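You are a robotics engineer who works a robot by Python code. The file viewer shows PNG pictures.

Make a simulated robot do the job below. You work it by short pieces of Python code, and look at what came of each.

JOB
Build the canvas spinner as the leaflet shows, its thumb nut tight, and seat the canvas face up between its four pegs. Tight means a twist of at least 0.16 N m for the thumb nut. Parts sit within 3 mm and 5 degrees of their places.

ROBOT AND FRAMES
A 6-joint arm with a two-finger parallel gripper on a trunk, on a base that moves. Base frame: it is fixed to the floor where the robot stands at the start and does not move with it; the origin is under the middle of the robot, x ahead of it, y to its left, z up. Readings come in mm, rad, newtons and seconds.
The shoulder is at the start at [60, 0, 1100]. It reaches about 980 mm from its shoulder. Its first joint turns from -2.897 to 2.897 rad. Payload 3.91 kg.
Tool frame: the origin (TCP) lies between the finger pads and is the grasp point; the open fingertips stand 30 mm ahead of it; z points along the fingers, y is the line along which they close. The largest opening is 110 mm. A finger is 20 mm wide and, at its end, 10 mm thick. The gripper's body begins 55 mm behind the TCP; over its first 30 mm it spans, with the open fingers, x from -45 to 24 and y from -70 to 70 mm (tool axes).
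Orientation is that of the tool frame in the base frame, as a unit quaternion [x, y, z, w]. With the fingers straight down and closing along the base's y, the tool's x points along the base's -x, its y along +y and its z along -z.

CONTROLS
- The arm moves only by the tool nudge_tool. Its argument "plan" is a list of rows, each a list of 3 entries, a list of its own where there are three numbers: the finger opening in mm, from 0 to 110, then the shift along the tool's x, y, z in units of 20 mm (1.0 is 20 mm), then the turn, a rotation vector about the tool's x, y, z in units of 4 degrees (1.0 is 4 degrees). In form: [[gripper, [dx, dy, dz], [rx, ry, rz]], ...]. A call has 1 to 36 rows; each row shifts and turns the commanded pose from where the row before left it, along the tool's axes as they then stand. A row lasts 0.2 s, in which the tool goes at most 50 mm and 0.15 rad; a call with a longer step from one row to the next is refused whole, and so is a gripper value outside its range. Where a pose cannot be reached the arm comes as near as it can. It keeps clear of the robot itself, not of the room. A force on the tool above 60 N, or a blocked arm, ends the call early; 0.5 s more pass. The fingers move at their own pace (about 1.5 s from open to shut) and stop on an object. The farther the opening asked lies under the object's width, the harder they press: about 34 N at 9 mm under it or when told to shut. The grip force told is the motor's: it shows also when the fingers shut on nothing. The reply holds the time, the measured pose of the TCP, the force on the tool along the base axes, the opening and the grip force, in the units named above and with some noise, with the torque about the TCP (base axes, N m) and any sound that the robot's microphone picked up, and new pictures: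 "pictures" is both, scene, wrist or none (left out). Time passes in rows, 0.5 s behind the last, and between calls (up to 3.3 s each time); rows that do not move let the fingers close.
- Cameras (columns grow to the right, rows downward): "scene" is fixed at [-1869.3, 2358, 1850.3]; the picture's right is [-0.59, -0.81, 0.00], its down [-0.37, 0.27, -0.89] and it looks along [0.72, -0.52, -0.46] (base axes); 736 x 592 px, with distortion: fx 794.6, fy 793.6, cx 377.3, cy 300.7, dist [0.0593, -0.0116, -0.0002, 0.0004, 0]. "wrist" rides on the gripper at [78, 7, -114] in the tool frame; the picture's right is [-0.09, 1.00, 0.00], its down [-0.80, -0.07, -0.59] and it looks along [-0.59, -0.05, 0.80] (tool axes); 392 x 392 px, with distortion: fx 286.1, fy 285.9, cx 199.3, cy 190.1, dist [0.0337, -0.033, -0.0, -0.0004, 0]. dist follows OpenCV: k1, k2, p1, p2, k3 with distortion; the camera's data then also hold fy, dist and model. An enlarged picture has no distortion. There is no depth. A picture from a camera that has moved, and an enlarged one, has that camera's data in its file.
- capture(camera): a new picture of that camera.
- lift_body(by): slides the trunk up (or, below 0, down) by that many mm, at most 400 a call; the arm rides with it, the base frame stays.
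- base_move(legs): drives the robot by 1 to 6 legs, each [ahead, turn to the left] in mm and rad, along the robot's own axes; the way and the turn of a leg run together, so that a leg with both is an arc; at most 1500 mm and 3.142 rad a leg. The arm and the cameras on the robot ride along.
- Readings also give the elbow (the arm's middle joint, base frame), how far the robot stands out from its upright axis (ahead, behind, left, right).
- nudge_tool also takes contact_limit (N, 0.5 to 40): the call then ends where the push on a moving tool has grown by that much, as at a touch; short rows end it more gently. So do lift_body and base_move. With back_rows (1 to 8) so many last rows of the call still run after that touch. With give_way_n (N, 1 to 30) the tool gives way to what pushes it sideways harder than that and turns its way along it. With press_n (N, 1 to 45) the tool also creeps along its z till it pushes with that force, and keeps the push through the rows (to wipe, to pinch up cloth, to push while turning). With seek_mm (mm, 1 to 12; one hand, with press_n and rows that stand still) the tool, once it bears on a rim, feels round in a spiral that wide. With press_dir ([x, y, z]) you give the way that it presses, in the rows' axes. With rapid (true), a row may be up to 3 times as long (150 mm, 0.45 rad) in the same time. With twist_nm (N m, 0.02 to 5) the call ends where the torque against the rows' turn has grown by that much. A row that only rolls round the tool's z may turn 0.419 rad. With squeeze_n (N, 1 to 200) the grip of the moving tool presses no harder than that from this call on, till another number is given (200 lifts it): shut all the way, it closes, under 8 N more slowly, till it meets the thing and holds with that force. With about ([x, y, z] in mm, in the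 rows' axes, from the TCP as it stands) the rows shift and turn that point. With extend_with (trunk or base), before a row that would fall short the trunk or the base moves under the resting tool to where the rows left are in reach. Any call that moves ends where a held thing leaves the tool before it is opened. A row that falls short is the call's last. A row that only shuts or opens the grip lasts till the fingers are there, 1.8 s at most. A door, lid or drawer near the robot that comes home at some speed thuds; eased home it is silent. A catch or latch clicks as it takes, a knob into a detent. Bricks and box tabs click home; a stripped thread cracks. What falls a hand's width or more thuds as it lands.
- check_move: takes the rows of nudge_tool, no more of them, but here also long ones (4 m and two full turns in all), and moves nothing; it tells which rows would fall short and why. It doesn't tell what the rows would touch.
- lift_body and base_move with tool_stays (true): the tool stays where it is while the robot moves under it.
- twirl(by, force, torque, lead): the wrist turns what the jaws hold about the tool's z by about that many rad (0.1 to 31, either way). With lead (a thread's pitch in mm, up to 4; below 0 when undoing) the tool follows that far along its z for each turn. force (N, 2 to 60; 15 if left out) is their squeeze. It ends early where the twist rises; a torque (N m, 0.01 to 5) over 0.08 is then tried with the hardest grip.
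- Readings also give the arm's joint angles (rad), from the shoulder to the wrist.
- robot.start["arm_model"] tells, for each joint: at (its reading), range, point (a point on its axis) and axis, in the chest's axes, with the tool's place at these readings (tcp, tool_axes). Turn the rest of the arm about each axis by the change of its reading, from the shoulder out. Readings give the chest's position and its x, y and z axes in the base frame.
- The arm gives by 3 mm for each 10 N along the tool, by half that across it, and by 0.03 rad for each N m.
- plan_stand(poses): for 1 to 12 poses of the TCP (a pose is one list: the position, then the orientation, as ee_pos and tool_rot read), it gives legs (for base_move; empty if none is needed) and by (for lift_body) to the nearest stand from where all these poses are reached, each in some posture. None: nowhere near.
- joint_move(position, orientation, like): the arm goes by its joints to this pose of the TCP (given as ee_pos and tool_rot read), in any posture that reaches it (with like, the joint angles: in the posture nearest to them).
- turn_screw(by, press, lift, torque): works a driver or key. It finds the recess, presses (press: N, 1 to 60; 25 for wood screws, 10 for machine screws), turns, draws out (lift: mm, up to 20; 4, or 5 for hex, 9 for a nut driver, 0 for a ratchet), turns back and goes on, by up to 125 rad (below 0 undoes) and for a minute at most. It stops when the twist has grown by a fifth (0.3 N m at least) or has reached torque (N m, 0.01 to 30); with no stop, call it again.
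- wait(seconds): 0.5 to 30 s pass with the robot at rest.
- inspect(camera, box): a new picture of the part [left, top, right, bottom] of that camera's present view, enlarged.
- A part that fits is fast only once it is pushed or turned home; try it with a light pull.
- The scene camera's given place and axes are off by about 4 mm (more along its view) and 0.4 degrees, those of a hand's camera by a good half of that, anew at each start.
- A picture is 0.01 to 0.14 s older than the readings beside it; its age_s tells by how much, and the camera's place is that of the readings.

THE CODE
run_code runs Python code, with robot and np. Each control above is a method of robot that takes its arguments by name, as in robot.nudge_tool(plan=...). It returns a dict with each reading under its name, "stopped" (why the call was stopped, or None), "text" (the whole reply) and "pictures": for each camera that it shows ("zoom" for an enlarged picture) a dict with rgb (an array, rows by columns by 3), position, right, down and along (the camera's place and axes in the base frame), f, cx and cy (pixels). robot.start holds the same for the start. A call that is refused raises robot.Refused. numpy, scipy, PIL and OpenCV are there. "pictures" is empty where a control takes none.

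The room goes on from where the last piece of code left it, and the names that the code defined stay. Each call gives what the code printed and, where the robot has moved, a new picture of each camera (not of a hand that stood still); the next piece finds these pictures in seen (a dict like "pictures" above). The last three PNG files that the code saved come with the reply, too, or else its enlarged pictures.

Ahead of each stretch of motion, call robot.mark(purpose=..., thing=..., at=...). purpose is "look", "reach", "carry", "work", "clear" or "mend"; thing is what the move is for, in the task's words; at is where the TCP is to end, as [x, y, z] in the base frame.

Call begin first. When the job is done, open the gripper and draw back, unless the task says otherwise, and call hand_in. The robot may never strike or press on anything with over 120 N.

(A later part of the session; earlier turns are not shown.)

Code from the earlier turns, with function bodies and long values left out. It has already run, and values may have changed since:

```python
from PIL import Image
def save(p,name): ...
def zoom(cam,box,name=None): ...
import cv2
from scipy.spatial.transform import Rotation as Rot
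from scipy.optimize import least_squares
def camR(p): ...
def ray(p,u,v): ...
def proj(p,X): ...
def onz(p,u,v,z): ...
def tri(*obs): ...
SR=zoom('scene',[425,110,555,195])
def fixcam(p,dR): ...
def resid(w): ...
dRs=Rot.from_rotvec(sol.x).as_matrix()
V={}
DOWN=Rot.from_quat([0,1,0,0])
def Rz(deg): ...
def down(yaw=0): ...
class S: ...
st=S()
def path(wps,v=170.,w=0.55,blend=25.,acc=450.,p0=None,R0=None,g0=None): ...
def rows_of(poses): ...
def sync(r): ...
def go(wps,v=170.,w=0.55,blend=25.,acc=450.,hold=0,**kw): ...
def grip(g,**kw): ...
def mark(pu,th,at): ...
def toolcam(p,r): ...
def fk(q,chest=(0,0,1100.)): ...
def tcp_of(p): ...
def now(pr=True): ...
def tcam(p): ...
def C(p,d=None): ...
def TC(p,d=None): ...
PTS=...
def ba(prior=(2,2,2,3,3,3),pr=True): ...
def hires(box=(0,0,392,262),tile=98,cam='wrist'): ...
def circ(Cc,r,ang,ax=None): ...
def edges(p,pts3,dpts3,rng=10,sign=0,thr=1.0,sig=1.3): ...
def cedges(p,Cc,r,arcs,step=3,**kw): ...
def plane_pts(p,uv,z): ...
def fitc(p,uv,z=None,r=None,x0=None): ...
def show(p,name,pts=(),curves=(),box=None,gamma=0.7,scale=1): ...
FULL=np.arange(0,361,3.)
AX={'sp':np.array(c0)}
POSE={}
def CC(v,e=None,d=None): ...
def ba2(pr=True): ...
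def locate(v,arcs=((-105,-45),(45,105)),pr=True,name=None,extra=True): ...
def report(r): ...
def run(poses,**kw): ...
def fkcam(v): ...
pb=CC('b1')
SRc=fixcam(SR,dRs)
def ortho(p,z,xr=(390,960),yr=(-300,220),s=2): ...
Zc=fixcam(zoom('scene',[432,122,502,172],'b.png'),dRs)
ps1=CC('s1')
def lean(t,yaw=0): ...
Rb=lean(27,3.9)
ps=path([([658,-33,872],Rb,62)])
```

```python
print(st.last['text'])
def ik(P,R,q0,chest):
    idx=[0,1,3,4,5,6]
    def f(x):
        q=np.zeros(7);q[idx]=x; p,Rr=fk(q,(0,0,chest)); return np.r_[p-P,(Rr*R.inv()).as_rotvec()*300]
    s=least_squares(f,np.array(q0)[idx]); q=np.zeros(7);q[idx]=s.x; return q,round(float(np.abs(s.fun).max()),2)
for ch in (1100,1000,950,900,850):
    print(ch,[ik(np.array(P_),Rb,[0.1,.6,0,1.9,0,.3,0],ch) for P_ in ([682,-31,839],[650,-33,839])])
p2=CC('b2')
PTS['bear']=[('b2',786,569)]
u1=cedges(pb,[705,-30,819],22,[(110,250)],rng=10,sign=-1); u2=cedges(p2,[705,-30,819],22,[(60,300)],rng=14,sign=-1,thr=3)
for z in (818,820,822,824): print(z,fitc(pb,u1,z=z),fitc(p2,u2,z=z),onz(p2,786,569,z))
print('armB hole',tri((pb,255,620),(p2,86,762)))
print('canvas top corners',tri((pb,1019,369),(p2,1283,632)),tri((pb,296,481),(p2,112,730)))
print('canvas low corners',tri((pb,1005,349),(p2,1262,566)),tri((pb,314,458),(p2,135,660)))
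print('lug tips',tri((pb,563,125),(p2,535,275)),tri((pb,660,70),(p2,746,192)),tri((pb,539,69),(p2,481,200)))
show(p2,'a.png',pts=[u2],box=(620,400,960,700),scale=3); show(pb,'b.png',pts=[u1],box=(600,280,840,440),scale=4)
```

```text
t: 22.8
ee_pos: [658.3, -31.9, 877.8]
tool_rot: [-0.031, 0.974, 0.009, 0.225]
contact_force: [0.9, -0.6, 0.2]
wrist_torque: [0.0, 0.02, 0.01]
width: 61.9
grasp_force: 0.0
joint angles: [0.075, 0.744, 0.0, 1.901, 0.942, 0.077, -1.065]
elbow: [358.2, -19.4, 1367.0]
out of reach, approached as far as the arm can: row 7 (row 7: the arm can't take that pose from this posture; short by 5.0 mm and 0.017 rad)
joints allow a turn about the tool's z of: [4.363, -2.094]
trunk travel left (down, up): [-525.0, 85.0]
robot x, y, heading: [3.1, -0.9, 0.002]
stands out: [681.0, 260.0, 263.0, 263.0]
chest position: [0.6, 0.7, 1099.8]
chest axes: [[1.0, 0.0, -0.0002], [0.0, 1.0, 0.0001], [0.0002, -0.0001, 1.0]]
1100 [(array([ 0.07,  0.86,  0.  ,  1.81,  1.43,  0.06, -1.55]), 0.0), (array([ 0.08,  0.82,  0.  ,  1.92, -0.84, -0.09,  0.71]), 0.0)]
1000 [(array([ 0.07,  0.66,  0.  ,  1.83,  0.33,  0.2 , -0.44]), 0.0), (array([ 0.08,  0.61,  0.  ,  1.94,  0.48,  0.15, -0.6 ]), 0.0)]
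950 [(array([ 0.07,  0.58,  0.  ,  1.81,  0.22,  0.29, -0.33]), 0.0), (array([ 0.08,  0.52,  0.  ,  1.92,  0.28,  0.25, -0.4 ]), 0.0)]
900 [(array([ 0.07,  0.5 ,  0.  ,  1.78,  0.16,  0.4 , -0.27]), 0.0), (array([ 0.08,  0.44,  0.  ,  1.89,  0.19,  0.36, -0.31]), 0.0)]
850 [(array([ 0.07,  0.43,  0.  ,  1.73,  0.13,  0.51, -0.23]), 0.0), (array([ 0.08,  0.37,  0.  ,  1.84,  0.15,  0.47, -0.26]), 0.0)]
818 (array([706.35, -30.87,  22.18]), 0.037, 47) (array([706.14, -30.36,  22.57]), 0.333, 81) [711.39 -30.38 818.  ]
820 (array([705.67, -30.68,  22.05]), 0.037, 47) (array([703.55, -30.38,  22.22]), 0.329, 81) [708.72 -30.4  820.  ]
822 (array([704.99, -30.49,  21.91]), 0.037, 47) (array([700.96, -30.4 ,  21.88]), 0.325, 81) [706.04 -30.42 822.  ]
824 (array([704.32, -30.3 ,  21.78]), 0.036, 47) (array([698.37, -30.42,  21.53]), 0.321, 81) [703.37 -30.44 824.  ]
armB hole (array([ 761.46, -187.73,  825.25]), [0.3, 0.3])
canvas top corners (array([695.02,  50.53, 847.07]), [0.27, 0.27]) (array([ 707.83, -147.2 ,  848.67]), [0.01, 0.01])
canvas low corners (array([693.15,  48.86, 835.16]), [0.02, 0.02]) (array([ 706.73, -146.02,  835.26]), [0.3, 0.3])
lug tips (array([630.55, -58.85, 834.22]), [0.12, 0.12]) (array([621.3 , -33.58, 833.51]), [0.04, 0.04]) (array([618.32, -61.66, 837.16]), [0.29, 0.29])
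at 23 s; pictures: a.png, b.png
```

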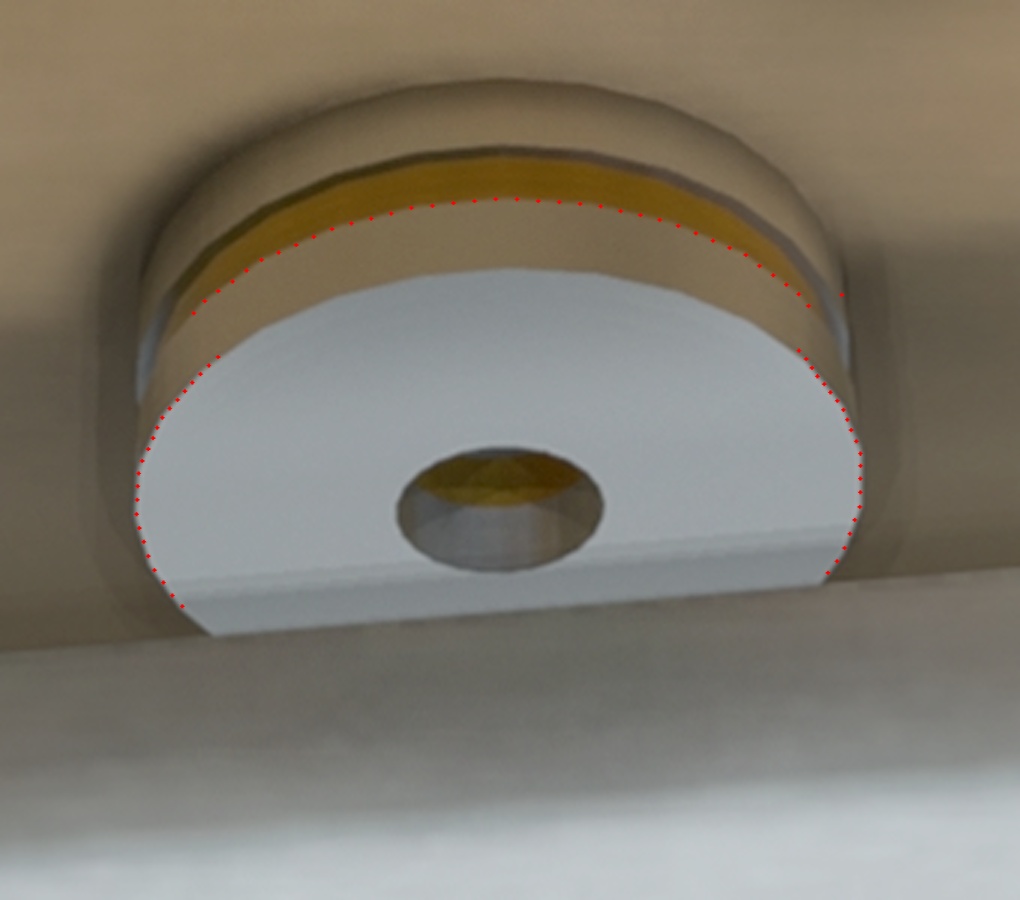

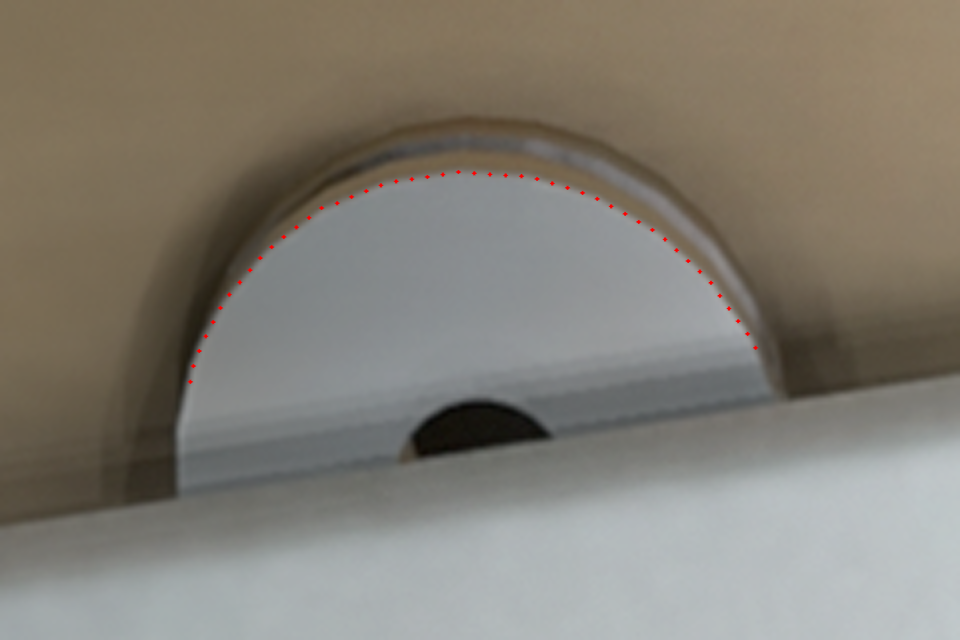

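```python
mark('reach','bearing',[682,-31,839])
r=robot.lift_body(by=-140,tool_stays=True); print(r['text']); st.last=r
st.chest=1099.8-(r['trunk travel left (down, up)'][1]-85)
P,R=fk(r['joint angles'],(0,0,st.chest)); print(st.chest,P,np.degrees((R*Rb.inv()).as_rotvec())); now()
```

```text
t: 25.5
ee_pos: [658.7, -31.4, 878.2]
tool_rot: [-0.032, 0.973, 0.009, 0.228]
contact_force: [0.7, -0.2, -0.4]
wrist_torque: [0.05, -0.02, 0.03]
width: 61.9
grasp_force: 0.1
joint angles: [0.075, 0.483, 0.0, 1.873, 0.199, 0.333, -0.312]
elbow: [282.9, -13.5, 1297.5]
trunk travel left (down, up): [-385.0, 225.0]
robot x, y, heading: [3.1, -0.9, 0.002]
stands out: [682.0, 260.0, 263.0, 263.0]
chest position: [-0.1, -0.1, 960.2]
chest axes: [[1.0, 0.0, -0.0002], [0.0, 1.0, 0.0], [0.0002, 0.0, 1.0]]
959.8 [657.46 -31.6  878.39] [ 0.13  0.49 -0.2 ]
tcp [658.18 -32.09 878.5 ] err [0.18 0.91 6.5 ] rot err [ 0.09  0.61 -0.21]
at 25 s; pictures: scene, wrist
```

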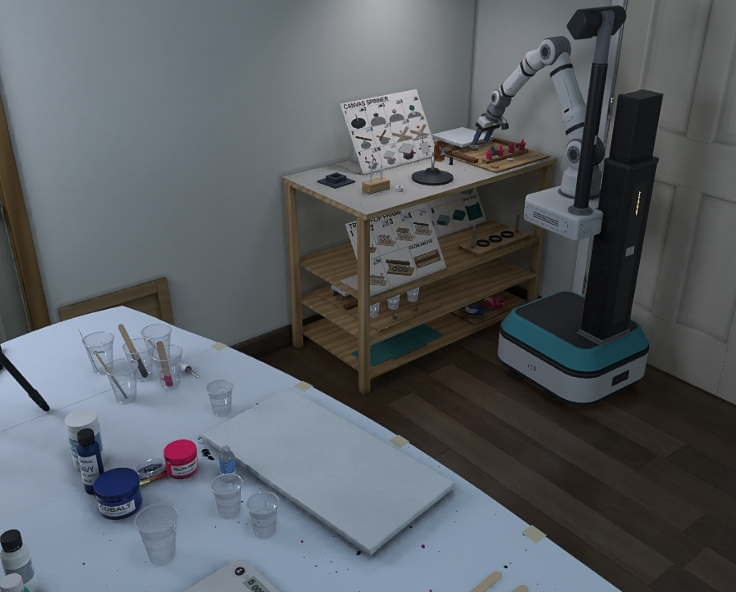

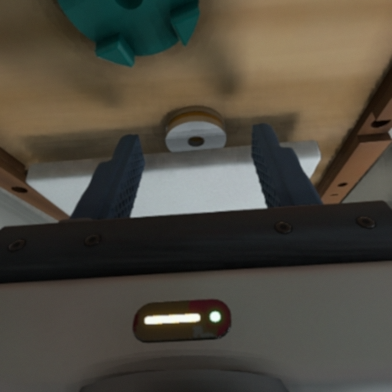

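```python
zoom('scene',[510,140,560,180],'b.png')
def resync(r=None):
    r=r or st.last; P,R=fk(r['joint angles'],(0,0,st.chest)); P2,R2=now(False)
    st.p=0.4*P+0.3*P2+0.3*np.array(r['ee_pos']); st.R=Rot.concatenate([R,R2,Rot.from_quat(r['tool_rot'])]).mean()
resync(); print(st.p)
t_=29; Rb=lean(t_,3.9); s_,c_=np.sin(np.radians(t_)),np.cos(np.radians(t_))
zU=809+19.5*s_; xU=698.3+(-2.0+(834-zU)*s_)/c_
tip=np.array([xU-9.75*c_,zU-9.75*s_]); T=tip-30*np.array([s_,-c_]); print(xU,zU,T)
gb=np.array([T[0],-30.4-(704.8-T[0])*np.tan(np.radians(3.9)),T[1]]); print(gb)
mark('reach','bearing',gb)
r=go([(gb+[-14,-1,12],Rb,58),(gb,Rb,54)],v=50,blend=10,contact_limit=4,hold=1)
V['b3']=hires(); fkcam('b3'); show(V['b3'],'a.png',gamma=.8,box=(400,300,1200,900)); zoom('scene',[455,132,495,164],'c.png')
```

```text
[658.05 -31.69 878.36]
704.630698116261 818.4537875948035 [681.56 839.97]
[681.56 -31.98 839.97]
t 28.3 stop: stopped in row 7: the force on the tool changed by as much as was asked; the commanded pose now lies on the row's line, as far along as the tool got | ee [681.8, -29.6, 840.6] fk [681.55 -30.22 839.55] fk-cmd [-0.01  1.76 -0.42] rot [-0.07  0.37 -0.02] | F [-0.6, -0.6, 0.8] T [0.05, -0.01, 0.0] | w 53.4 gf 0.1 | chest 960.2 225.0
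    {'stopped in row 7': "the force on the tool changed by as much as was asked; the commanded pose now lies on the row's line, as far along as the tool got"}
at 28 s; pictures: scene, wrist, b.png, a.png, c.png
```

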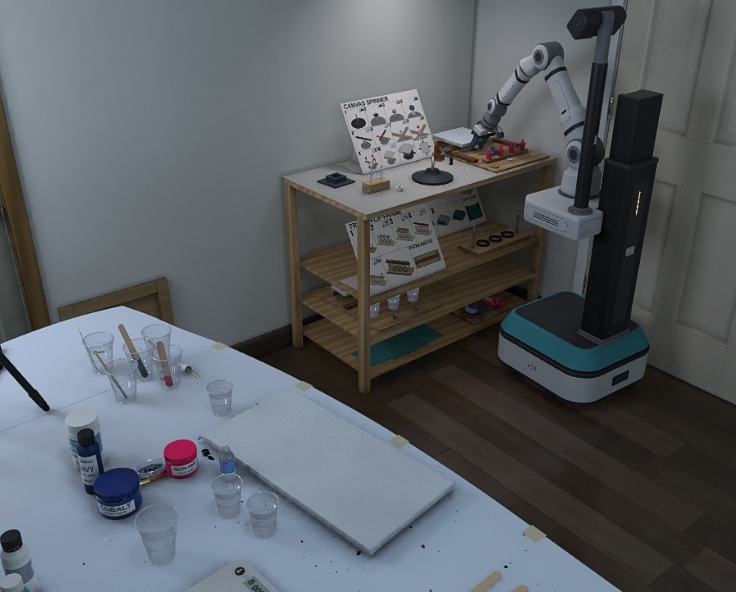

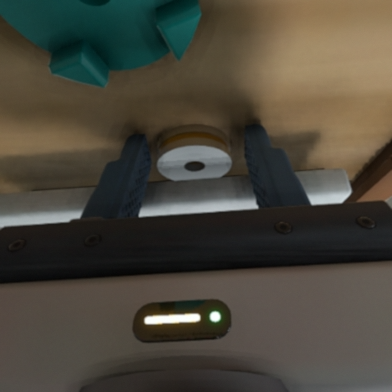

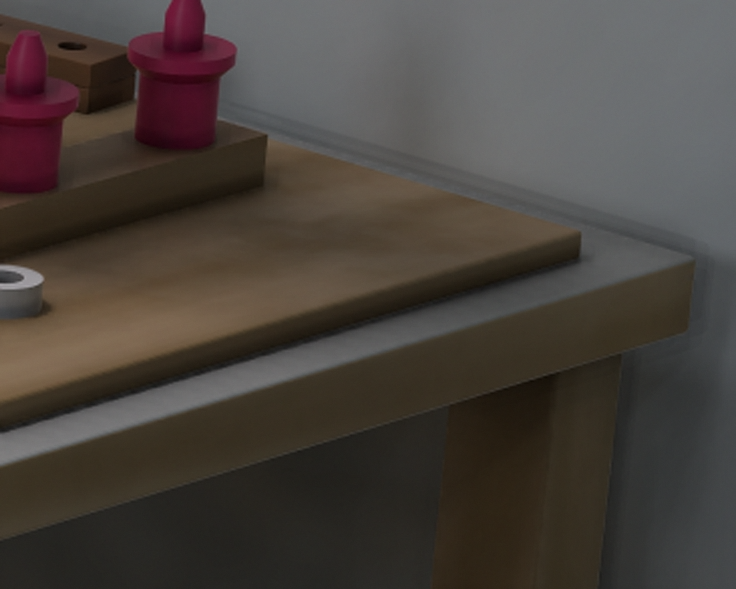

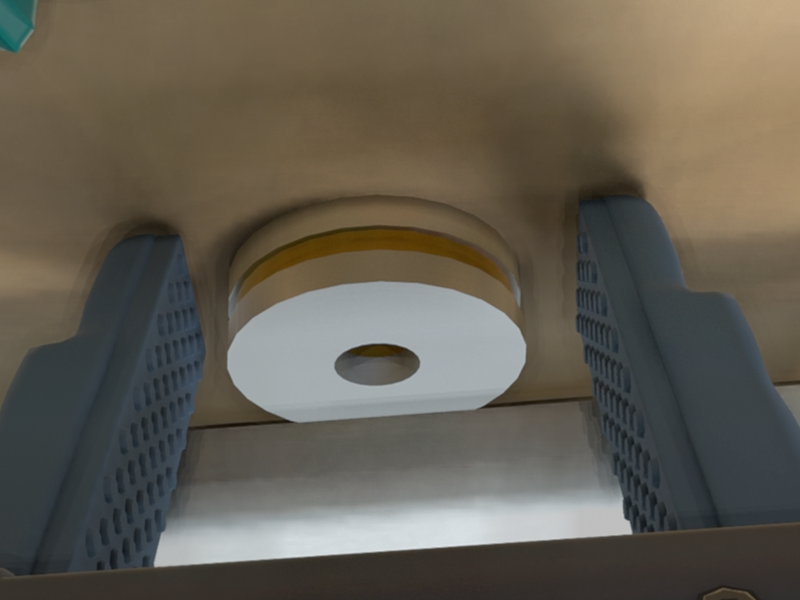

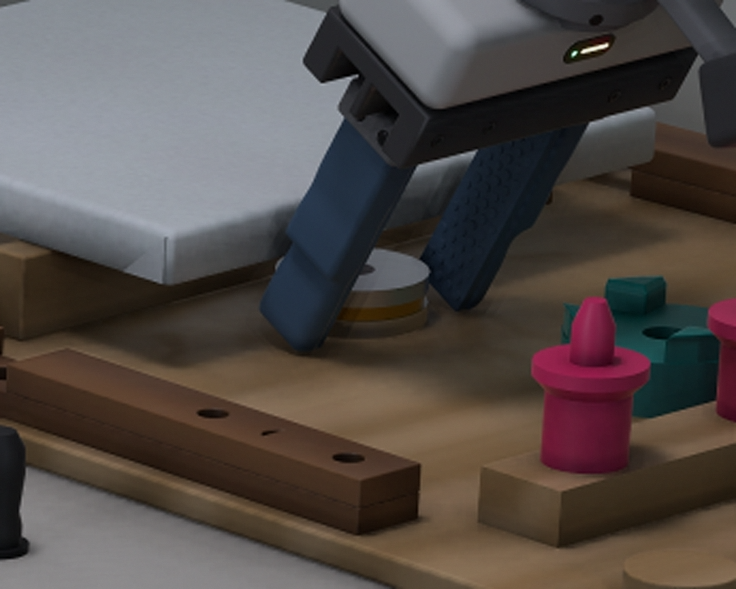

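```python
mark('reach','bearing',st.p+[0,-1,.5])
r=run([(st.p+[0.3,-1,.6],st.R,50),(st.p+[0.3,-1,.6],st.R,0),(st.p+[0.3,-1,.6],st.R,0)],squeeze_n=10)
V['b4']=hires((100,60,300,250)); show(V['b4'],'a.png',gamma=.8)
```

```text
t 29.8 stop: None | ee [683.5, -30.8, 839.5] fk [682.41 -31.1  839.92] fk-cmd [ 0.55  1.88 -0.65] rot [-0.03  0.33  0.04] | F [-1.0, 1.0, 1.4] T [0.01, -0.01, 0.02] | w 41.6 gf 6.5 | chest 960.2 225.0
    {'mean force': [-0.25, 0.32, 0.72]}
at 30 s; pictures: scene, wrist, a.png
```

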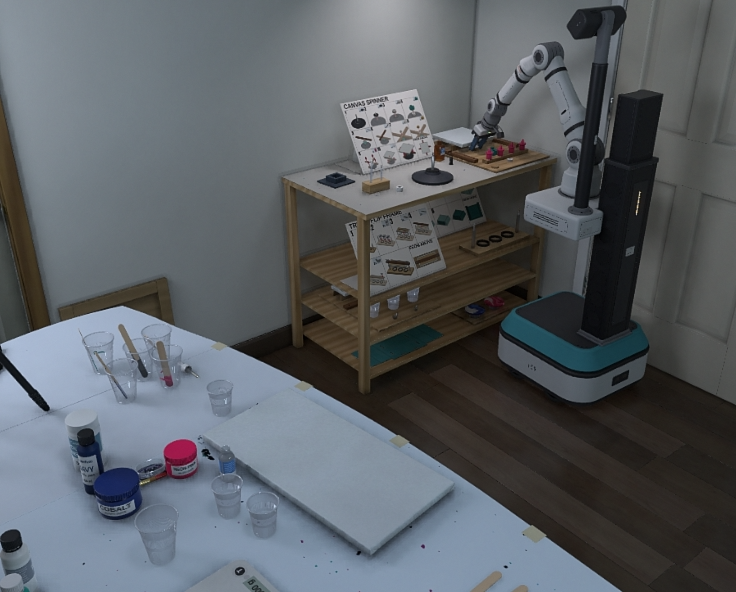

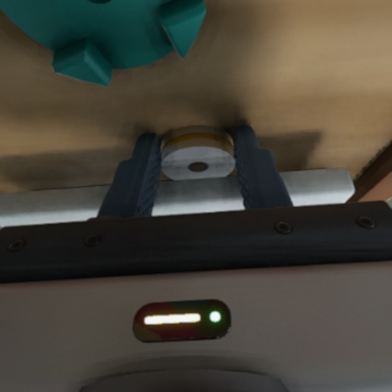

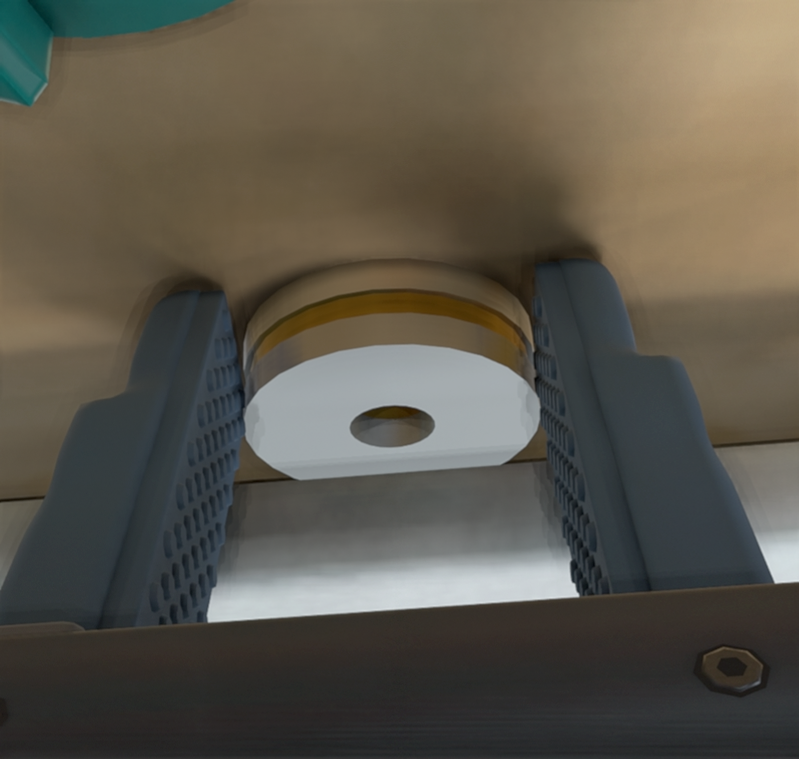

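```python
tg=st.p+[-30,-2,0.8]
mark('work','bearing',tg)
r=go([(st.p+[-3,-.2,.8],None,0),(tg,None,0)],v=45,blend=3)
V['b5']=hires(); fkcam('b5'); p=CC('b5')
u=cedges(p,[675,-33,823],22,[(-60,60)],rng=14,sign=-1,thr=3); print(fitc(p,u,z=823.3))
show(p,'a.png',pts=[u],gamma=.8)
```

```text
t 31.0 stop: None | ee [653.2, -32.8, 841.2] fk [651.89 -32.68 840.25] fk-cmd [ 0.03  2.3  -1.12] rot [0.02 0.35 0.05] | F [-0.8, 0.7, 0.2] T [-0.02, 0.01, 0.01] | w 41.6 gf 6.8 | chest 960.2 225.0
(array([675.41, -31.49,  21.49]), 0.029, 41)
at 31 s; pictures: scene, wrist, a.png
```

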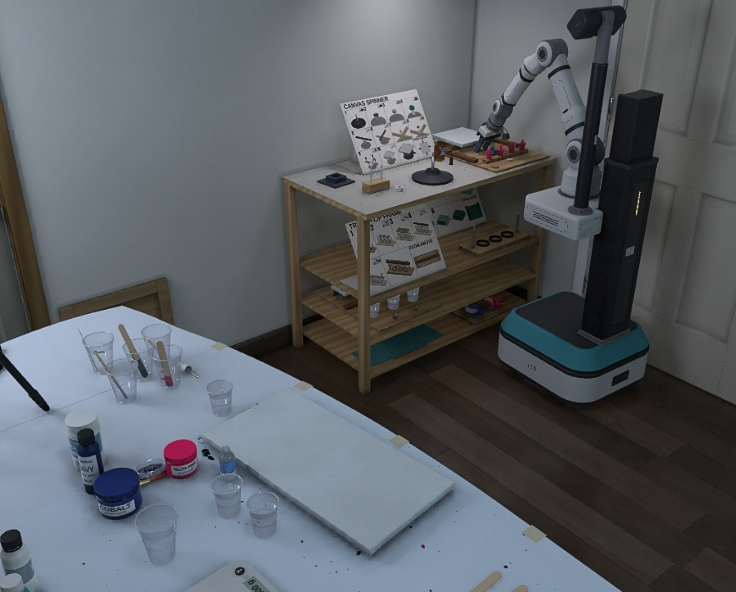

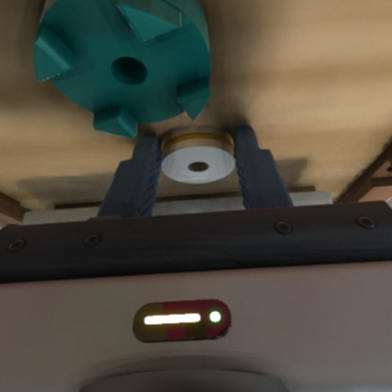

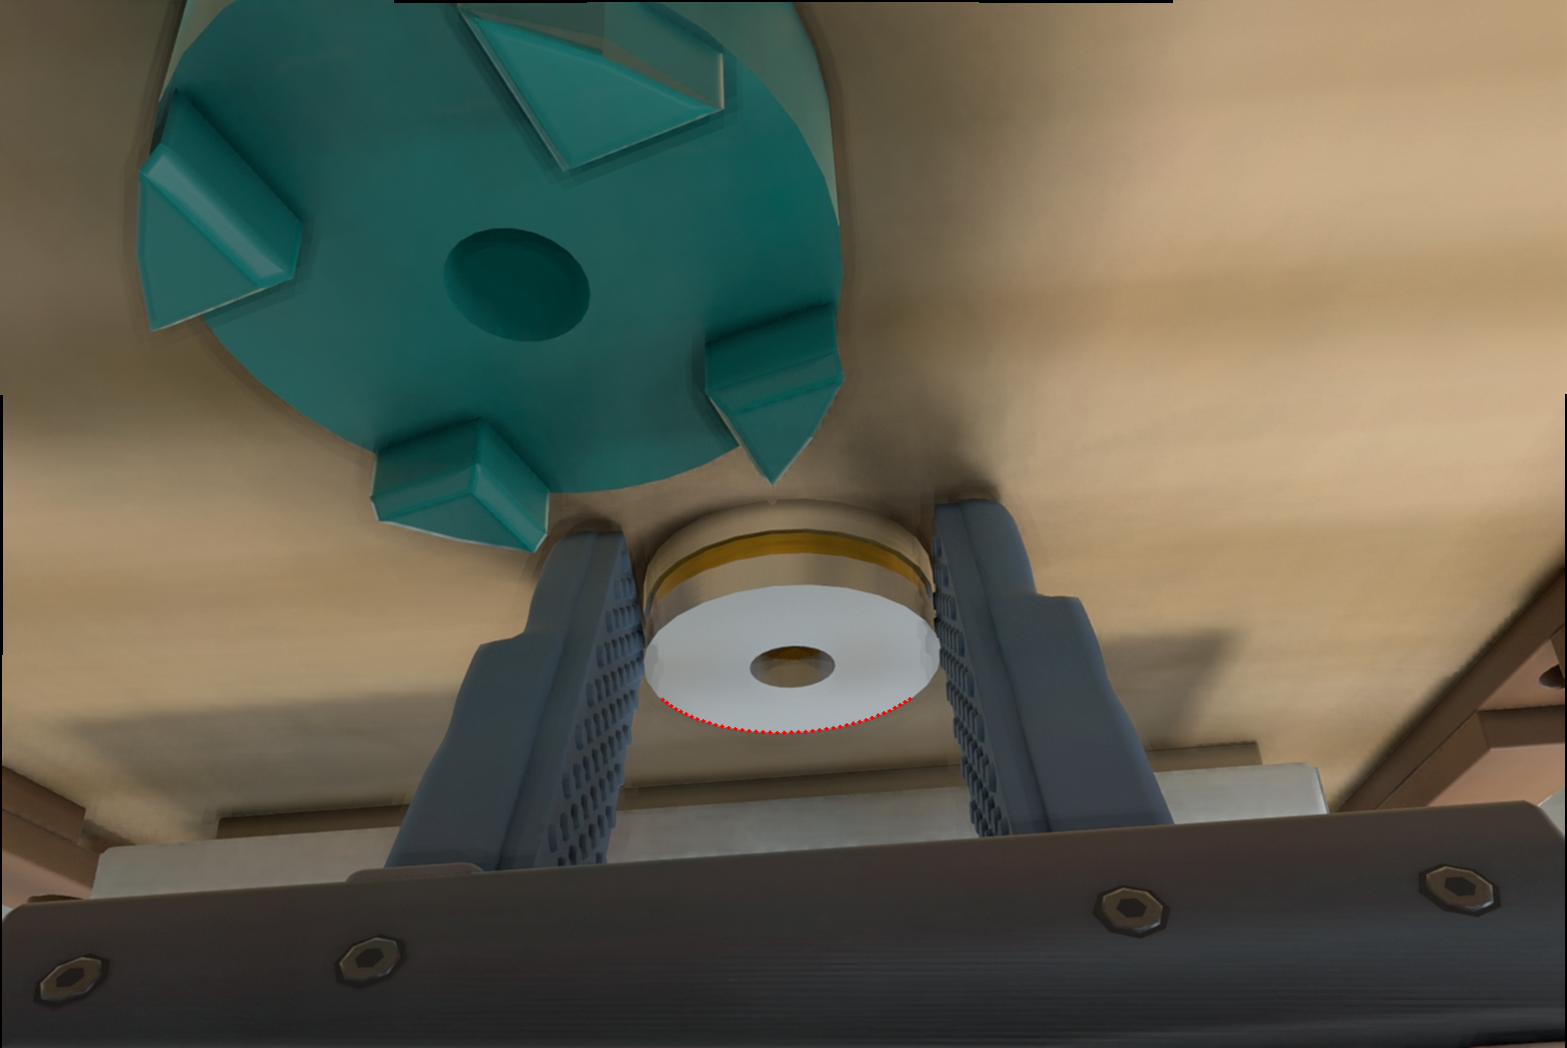

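```python
st.p=st.p+[0.2,2.0,-0.8]; st.R=Rot.from_rotvec(np.radians([0,0.25,0]))*st.R
gb=np.array([675.2,-31.5,840.5])
mark('reach','bearing',gb)
grip(54)
r=go([(st.p+[4,0,4],lean(22,3),56),(gb+[-3,0,3],lean(5,0.5),56),(gb,DOWN,56)],v=60,blend=8)
grip(0,squeeze_n=25)
V['b6']=hires(); fkcam('b6'); t=TC(V['b6'])
u=cedges(t,[0,0,17],22,[(-50,50),(130,230)],rng=14,sign=-1,thr=3); print(fitc(t,u,r=22,x0=[0,0,17]))
show(t,'a.png',pts=[u],gamma=.8)
```

```text
t 31.8 stop: None | ee [653.5, -32.8, 841.4] fk [651.92 -32.75 840.38] fk-cmd [-0.14  0.23 -0.19] rot [-0.04  0.17  0.14] | F [0.2, -0.1, 1.0] T [0.02, 0.0, 0.02] | w 53.7 gf 0.0 | chest 960.2 225.0
    {'mean force': [-0.23, 0.05, -0.01]}
t 33.8 stop: None | ee [675.4, -31.1, 841.4] fk [674.52 -31.69 840.67] fk-cmd [-0.68 -0.19  0.17] rot [-0.08  0.26  0.07] | F [0.7, 0.5, 1.2] T [0.01, 0.01, -0.02] | w 57.5 gf 0.1 | chest 960.2 225.0
t 35.4 stop: None | ee [675.5, -32.0, 840.8] fk [676.13 -31.77 841.99] fk-cmd [ 0.93 -0.27  1.49] rot [-0.09  0.14  0.07] | F [0.3, 0.2, 0.1] T [0.02, 0.01, 0.0] | w 41.8 gf 20.2 | chest 960.2 225.0
    {'mean force': [-0.03, -0.05, 0.28]}
(array([ 1.99,  0.27, 15.26]), 0.116, 68)
at 35 s; pictures: scene, wrist, a.png
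```

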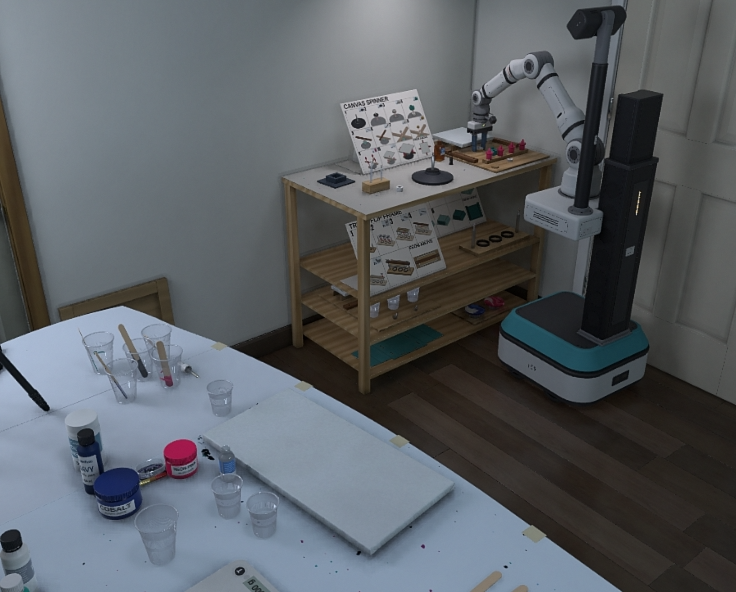

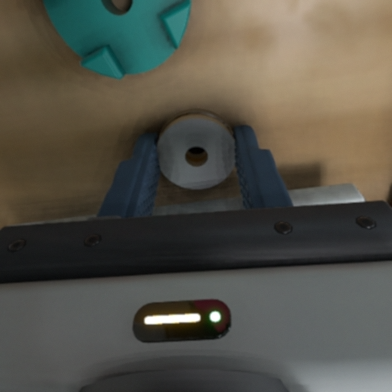

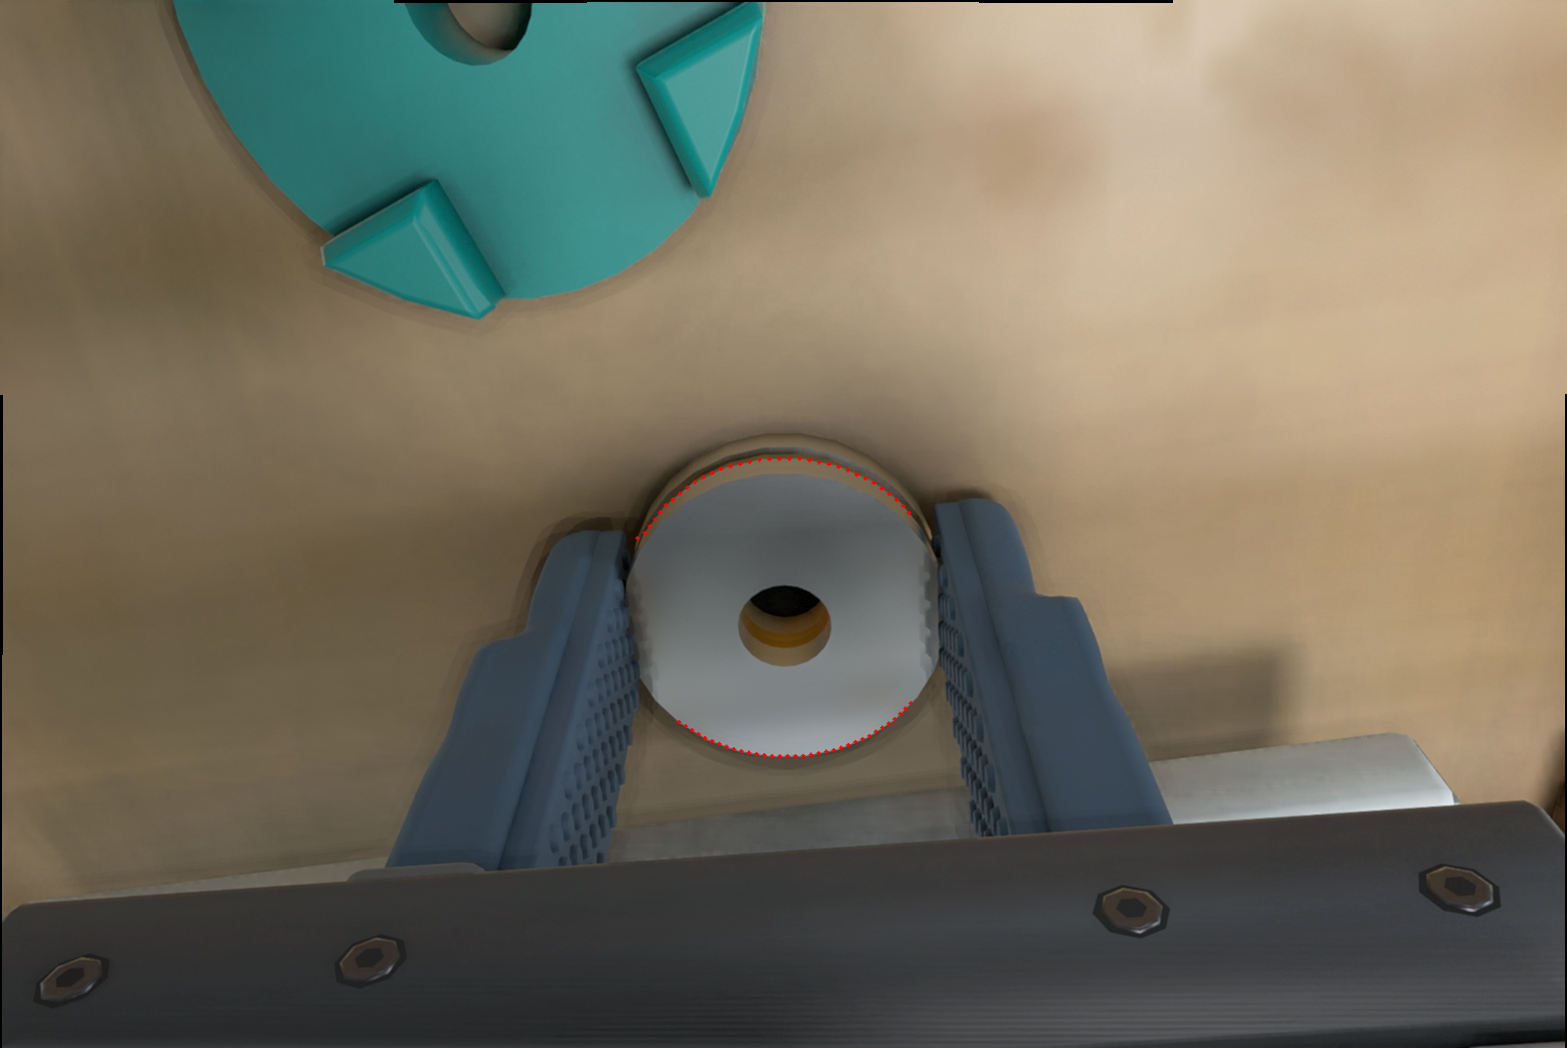

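```python
t=TC(V['b6'])
u=cedges(t,[0,0,18],6.4,[(0,357)],rng=9,sign=0,thr=3); hb=fitc(t,u,z=18); print(hb, fitc(t,cedges(t,[0,0,18],22,[(130,230)],rng=14,sign=-1,thr=3),z=18))
sp=AX['sp']; tg=np.array([sp[0]+hb[0][0]-.6,sp[1]-hb[0][1],946])
mark('carry','bearing',[tg[0],tg[1],871])
r=go([([668,-31,865],None,0),([650,-10,950],None,0),([545,300,985],None,0),(tg+[0,0,30],None,0),(tg,None,0)],blend=30,hold=2)
V['b7']=hires(); P,uv=locate('b7'); p=CC('b7')
t=TC(V['b7']); u=cedges(t,[0,0,18],6.4,[(0,357)],rng=9,sign=0,thr=3); print(fitc(t,u,z=18))
show(p,'a.png',pts=[uv,u],curves=[circ(list(sp)+[z],r_,FULL) for r_,z in ((27,838),(34,824.9),(3,909))],box=(300,0,1300,800))
```

```text
(array([-0.5 ,  0.04,  6.27]), 0.01, 120) (array([-0.6 ,  0.04, 21.53]), 0.039, 34)
t 37.4 stop: stopped in row 8: the held thing left the tool; the commanded pose is now the measured one | ee [628.1, 47.3, 954.2] fk [628.5   46.96 954.86] fk-cmd [-2.04 -0.51 -1.63] rot [-0.26  0.    0.14] | F [-1.0, -0.2, 0.1] T [-0.09, -0.02, 0.03] | w 1.8 gf 0.0 | chest 960.1 225.0
    {'stopped in row 8': 'the held thing left the tool; the commanded pose is now the measured one'}
vision tcp [629.52  46.29 956.81] corr [0. 0. 0. 0. 0. 0.] n 0 med 0.0 | minus cmd [-1.02 -1.18  0.32]
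(array([-0.49,  2.17,  7.2 ]), 0.117, 16)
at 37 s; pictures: scene, wrist, a.png
```

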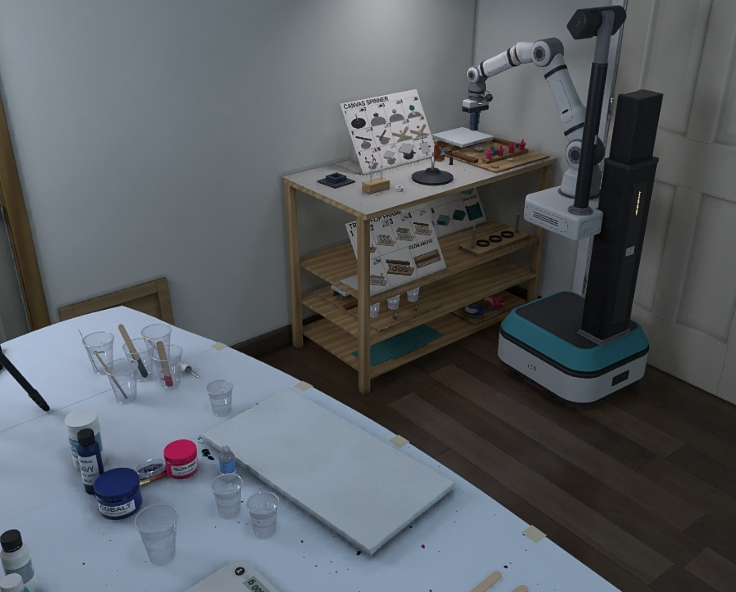

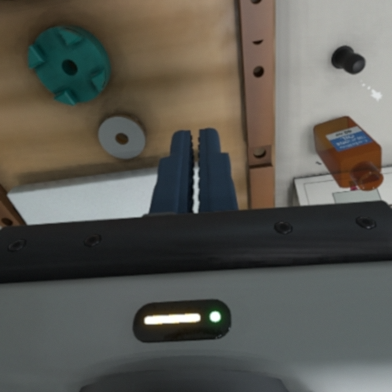

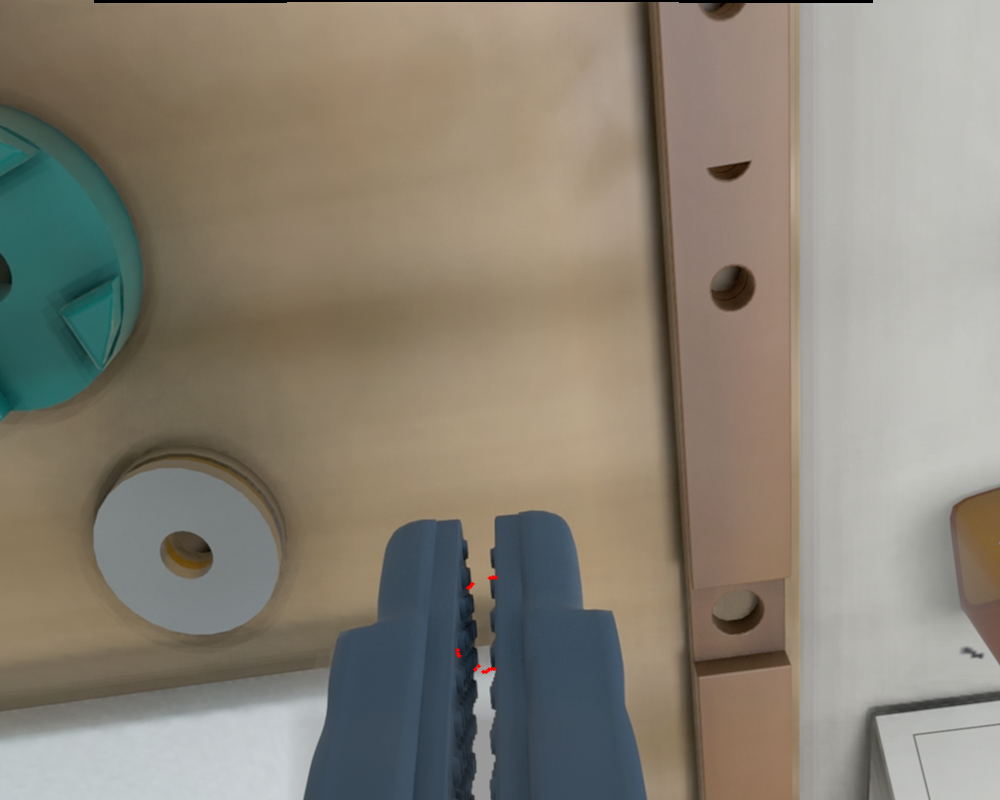

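```python
print(st.last['text']); POSE.pop('b7'); fkcam('b7'); p=CC('b7'); resync()
u=cedges(p,onz(p,488,552,823),21.5,[(0,357)],rng=8,sign=-1,thr=3); print('bearing',fitc(p,u,z=823))
print('hub',onz(p,278,271,828))
# canvas front top edge before and now
cv0=np.array([[695.0,50.5,848],[707.8,-147.2,848]]); lo0=np.array([[693.2,48.9,835.2],[706.7,-146,835.2]])
show(p,'a.png',curves=[cv0,lo0],pts=[u]); show(CC('b6'),'b.png',curves=[cv0,lo0])
Zd=fixcam(zoom('scene',[432,122,502,172]),dRs); Image.fromarray(np.vstack([Zc['rgb'][60:420],Zd['rgb'][60:420]])).save('c.png')
```

```text
t: 37.4
ee_pos: [628.1, 47.3, 954.2]
tool_rot: [0.0, 1.0, -0.002, 0.001]
contact_force: [-1.0, -0.2, 0.1]
wrist_torque: [-0.09, -0.02, 0.03]
width: 1.8
grasp_force: 0.0
joint angles: [-0.084, 0.496, 0.0, 1.545, -0.005, 1.101, 0.084]
elbow: [281.9, 19.0, 1292.6]
joints allow a turn about the tool's z of: [2.793, -2.967]
trunk travel left (down, up): [-385.0, 225.0]
robot x, y, heading: [3.1, -0.9, 0.002]
stands out: [674.0, 260.0, 263.0, 263.0]
chest position: [0.3, 1.7, 960.1]
chest axes: [[1.0, 0.0, 0.0002], [0.0, 1.0, -0.0012], [-0.0002, 0.0012, 1.0]]
stopped in row 8: the held thing left the tool; the commanded pose is now the measured one
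bearing (array([669.44, -29.53,  21.77]), 0.043, 120)
hub [601.84 -54.06 828.  ]
at 37 s; pictures: a.png, b.png, c.png
```

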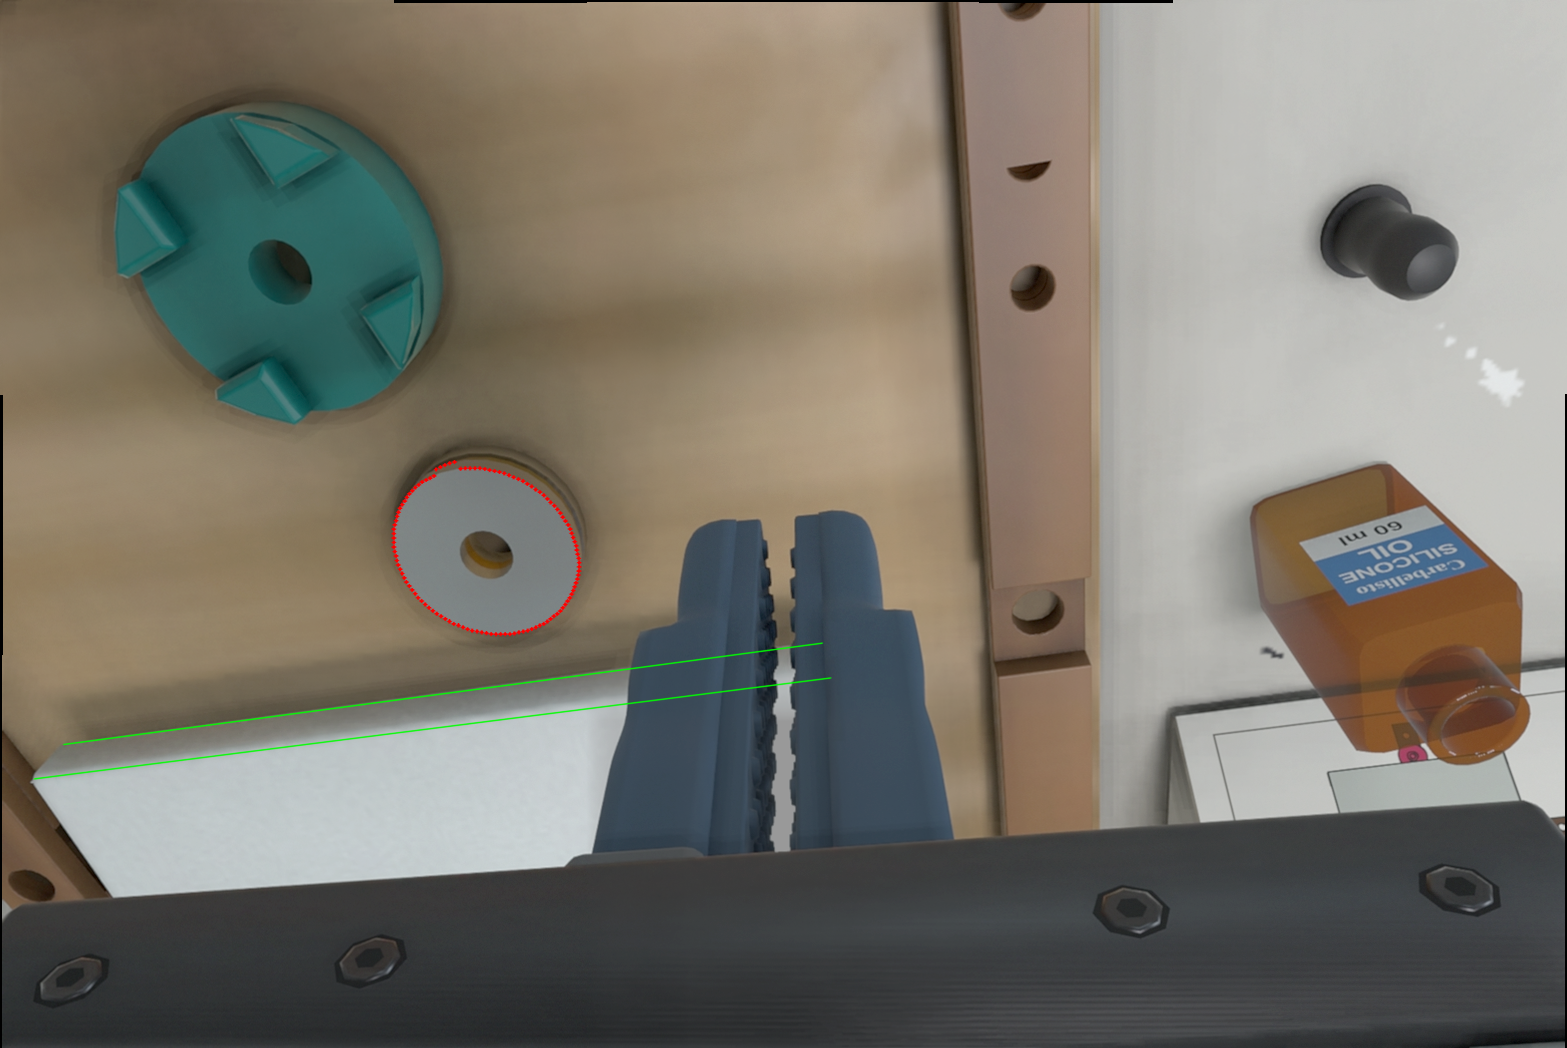

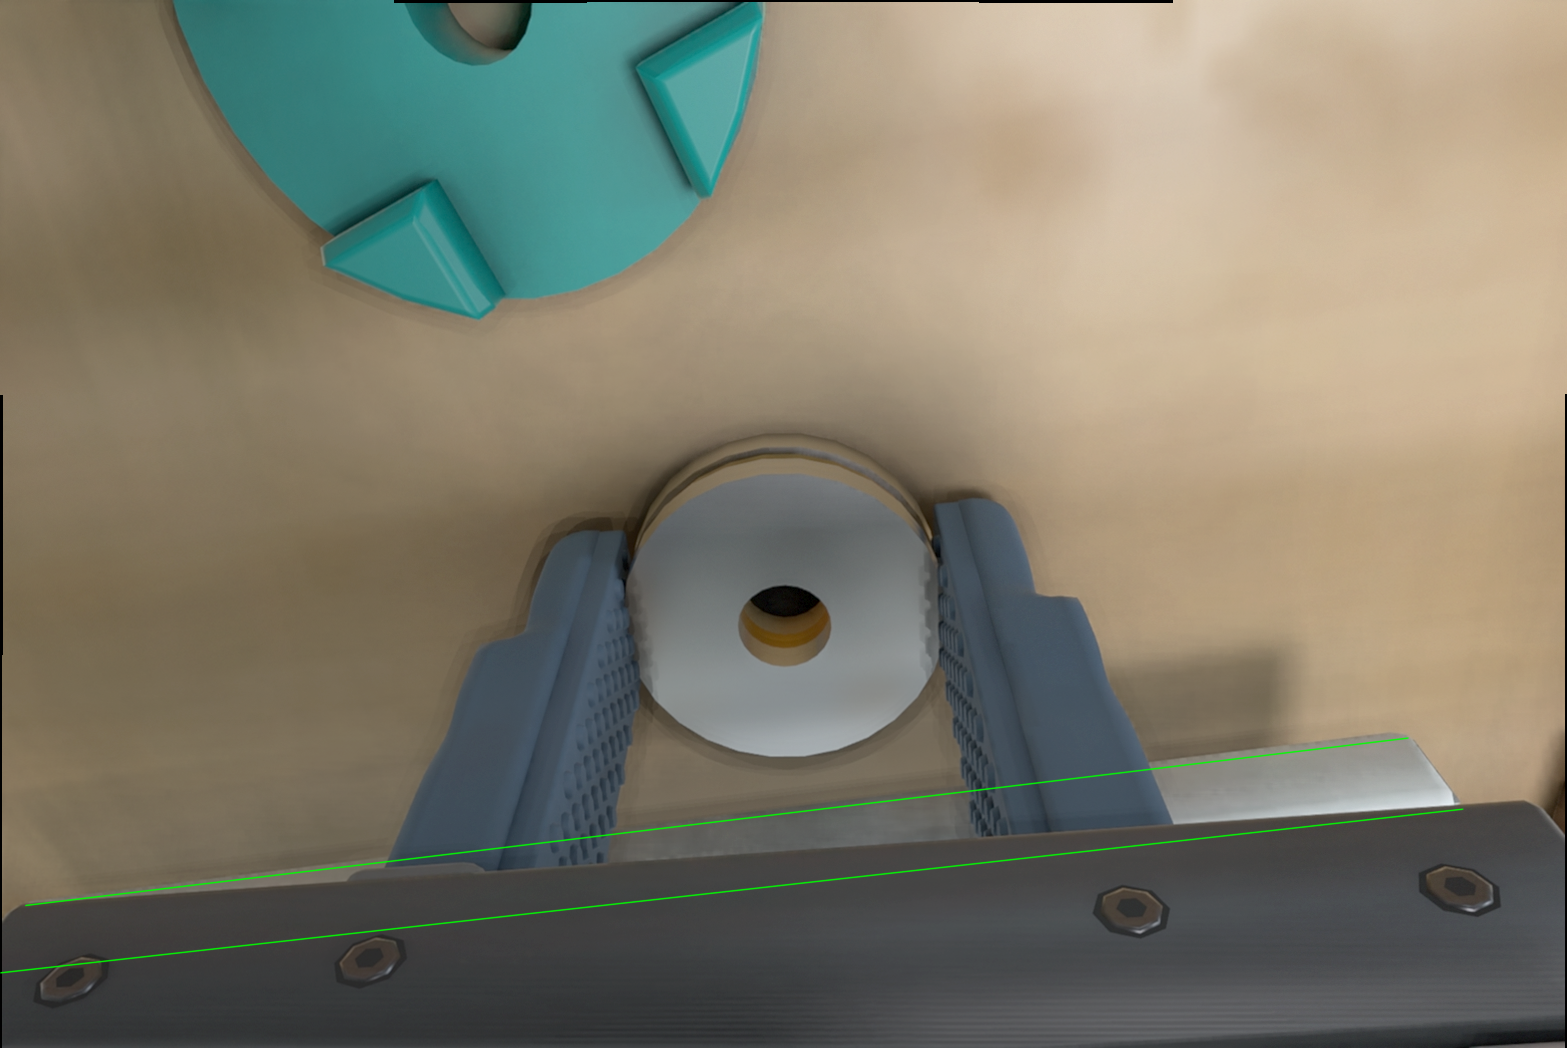

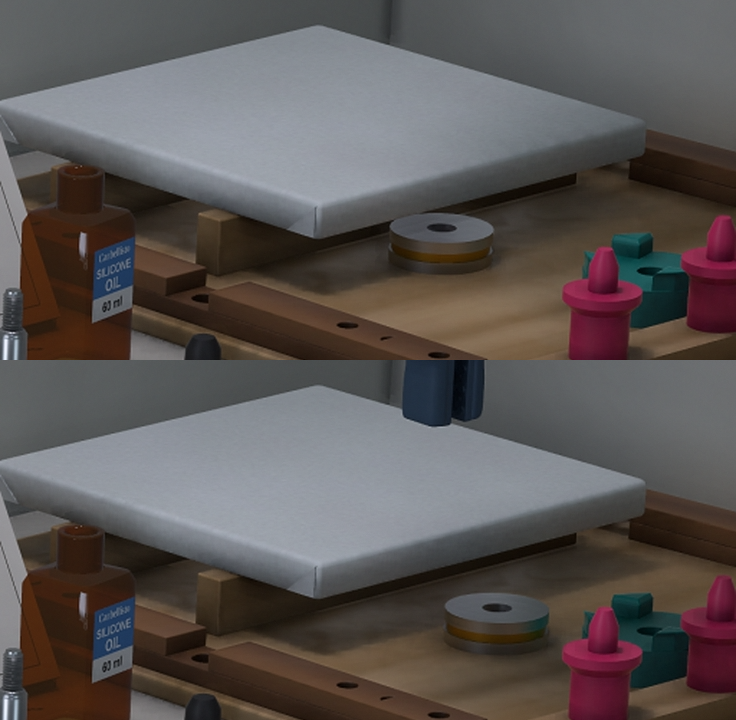

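```python
gb=np.array([669.2,-30,839.7])
mark('mend','bearing',gb)
st.g=58
r=go([([662,-15,900],DOWN,58),(gb+[0,0,30],None,58),(gb+[0,0,1],None,56)],v=110,blend=20,hold=1)
V['b8']=hires((100,60,300,250)); fkcam('b8'); p=CC('b8')
u=cedges(p,[669.4,-30,823],6.3,[(0,357)],rng=12,sign=0,thr=3); print(fitc(p,u,z=823))
show(p,'a.png',pts=[u]); zoom('scene',[458,132,498,164],'c.png')
```

```text
t 39.6 stop: None | ee [668.3, -30.6, 842.4] fk [667.86 -30.19 842.03] fk-cmd [-1.34 -0.19  1.33] rot [ 0.22 -0.16  0.01] | F [-0.7, 0.1, -0.9] T [-0.01, 0.03, 0.03] | w 56.5 gf 0.1 | chest 960.5 225.0
(array([669.44, -29.88,   6.28]), 0.012, 120)
at 40 s; pictures: scene, wrist, a.png, c.png
```

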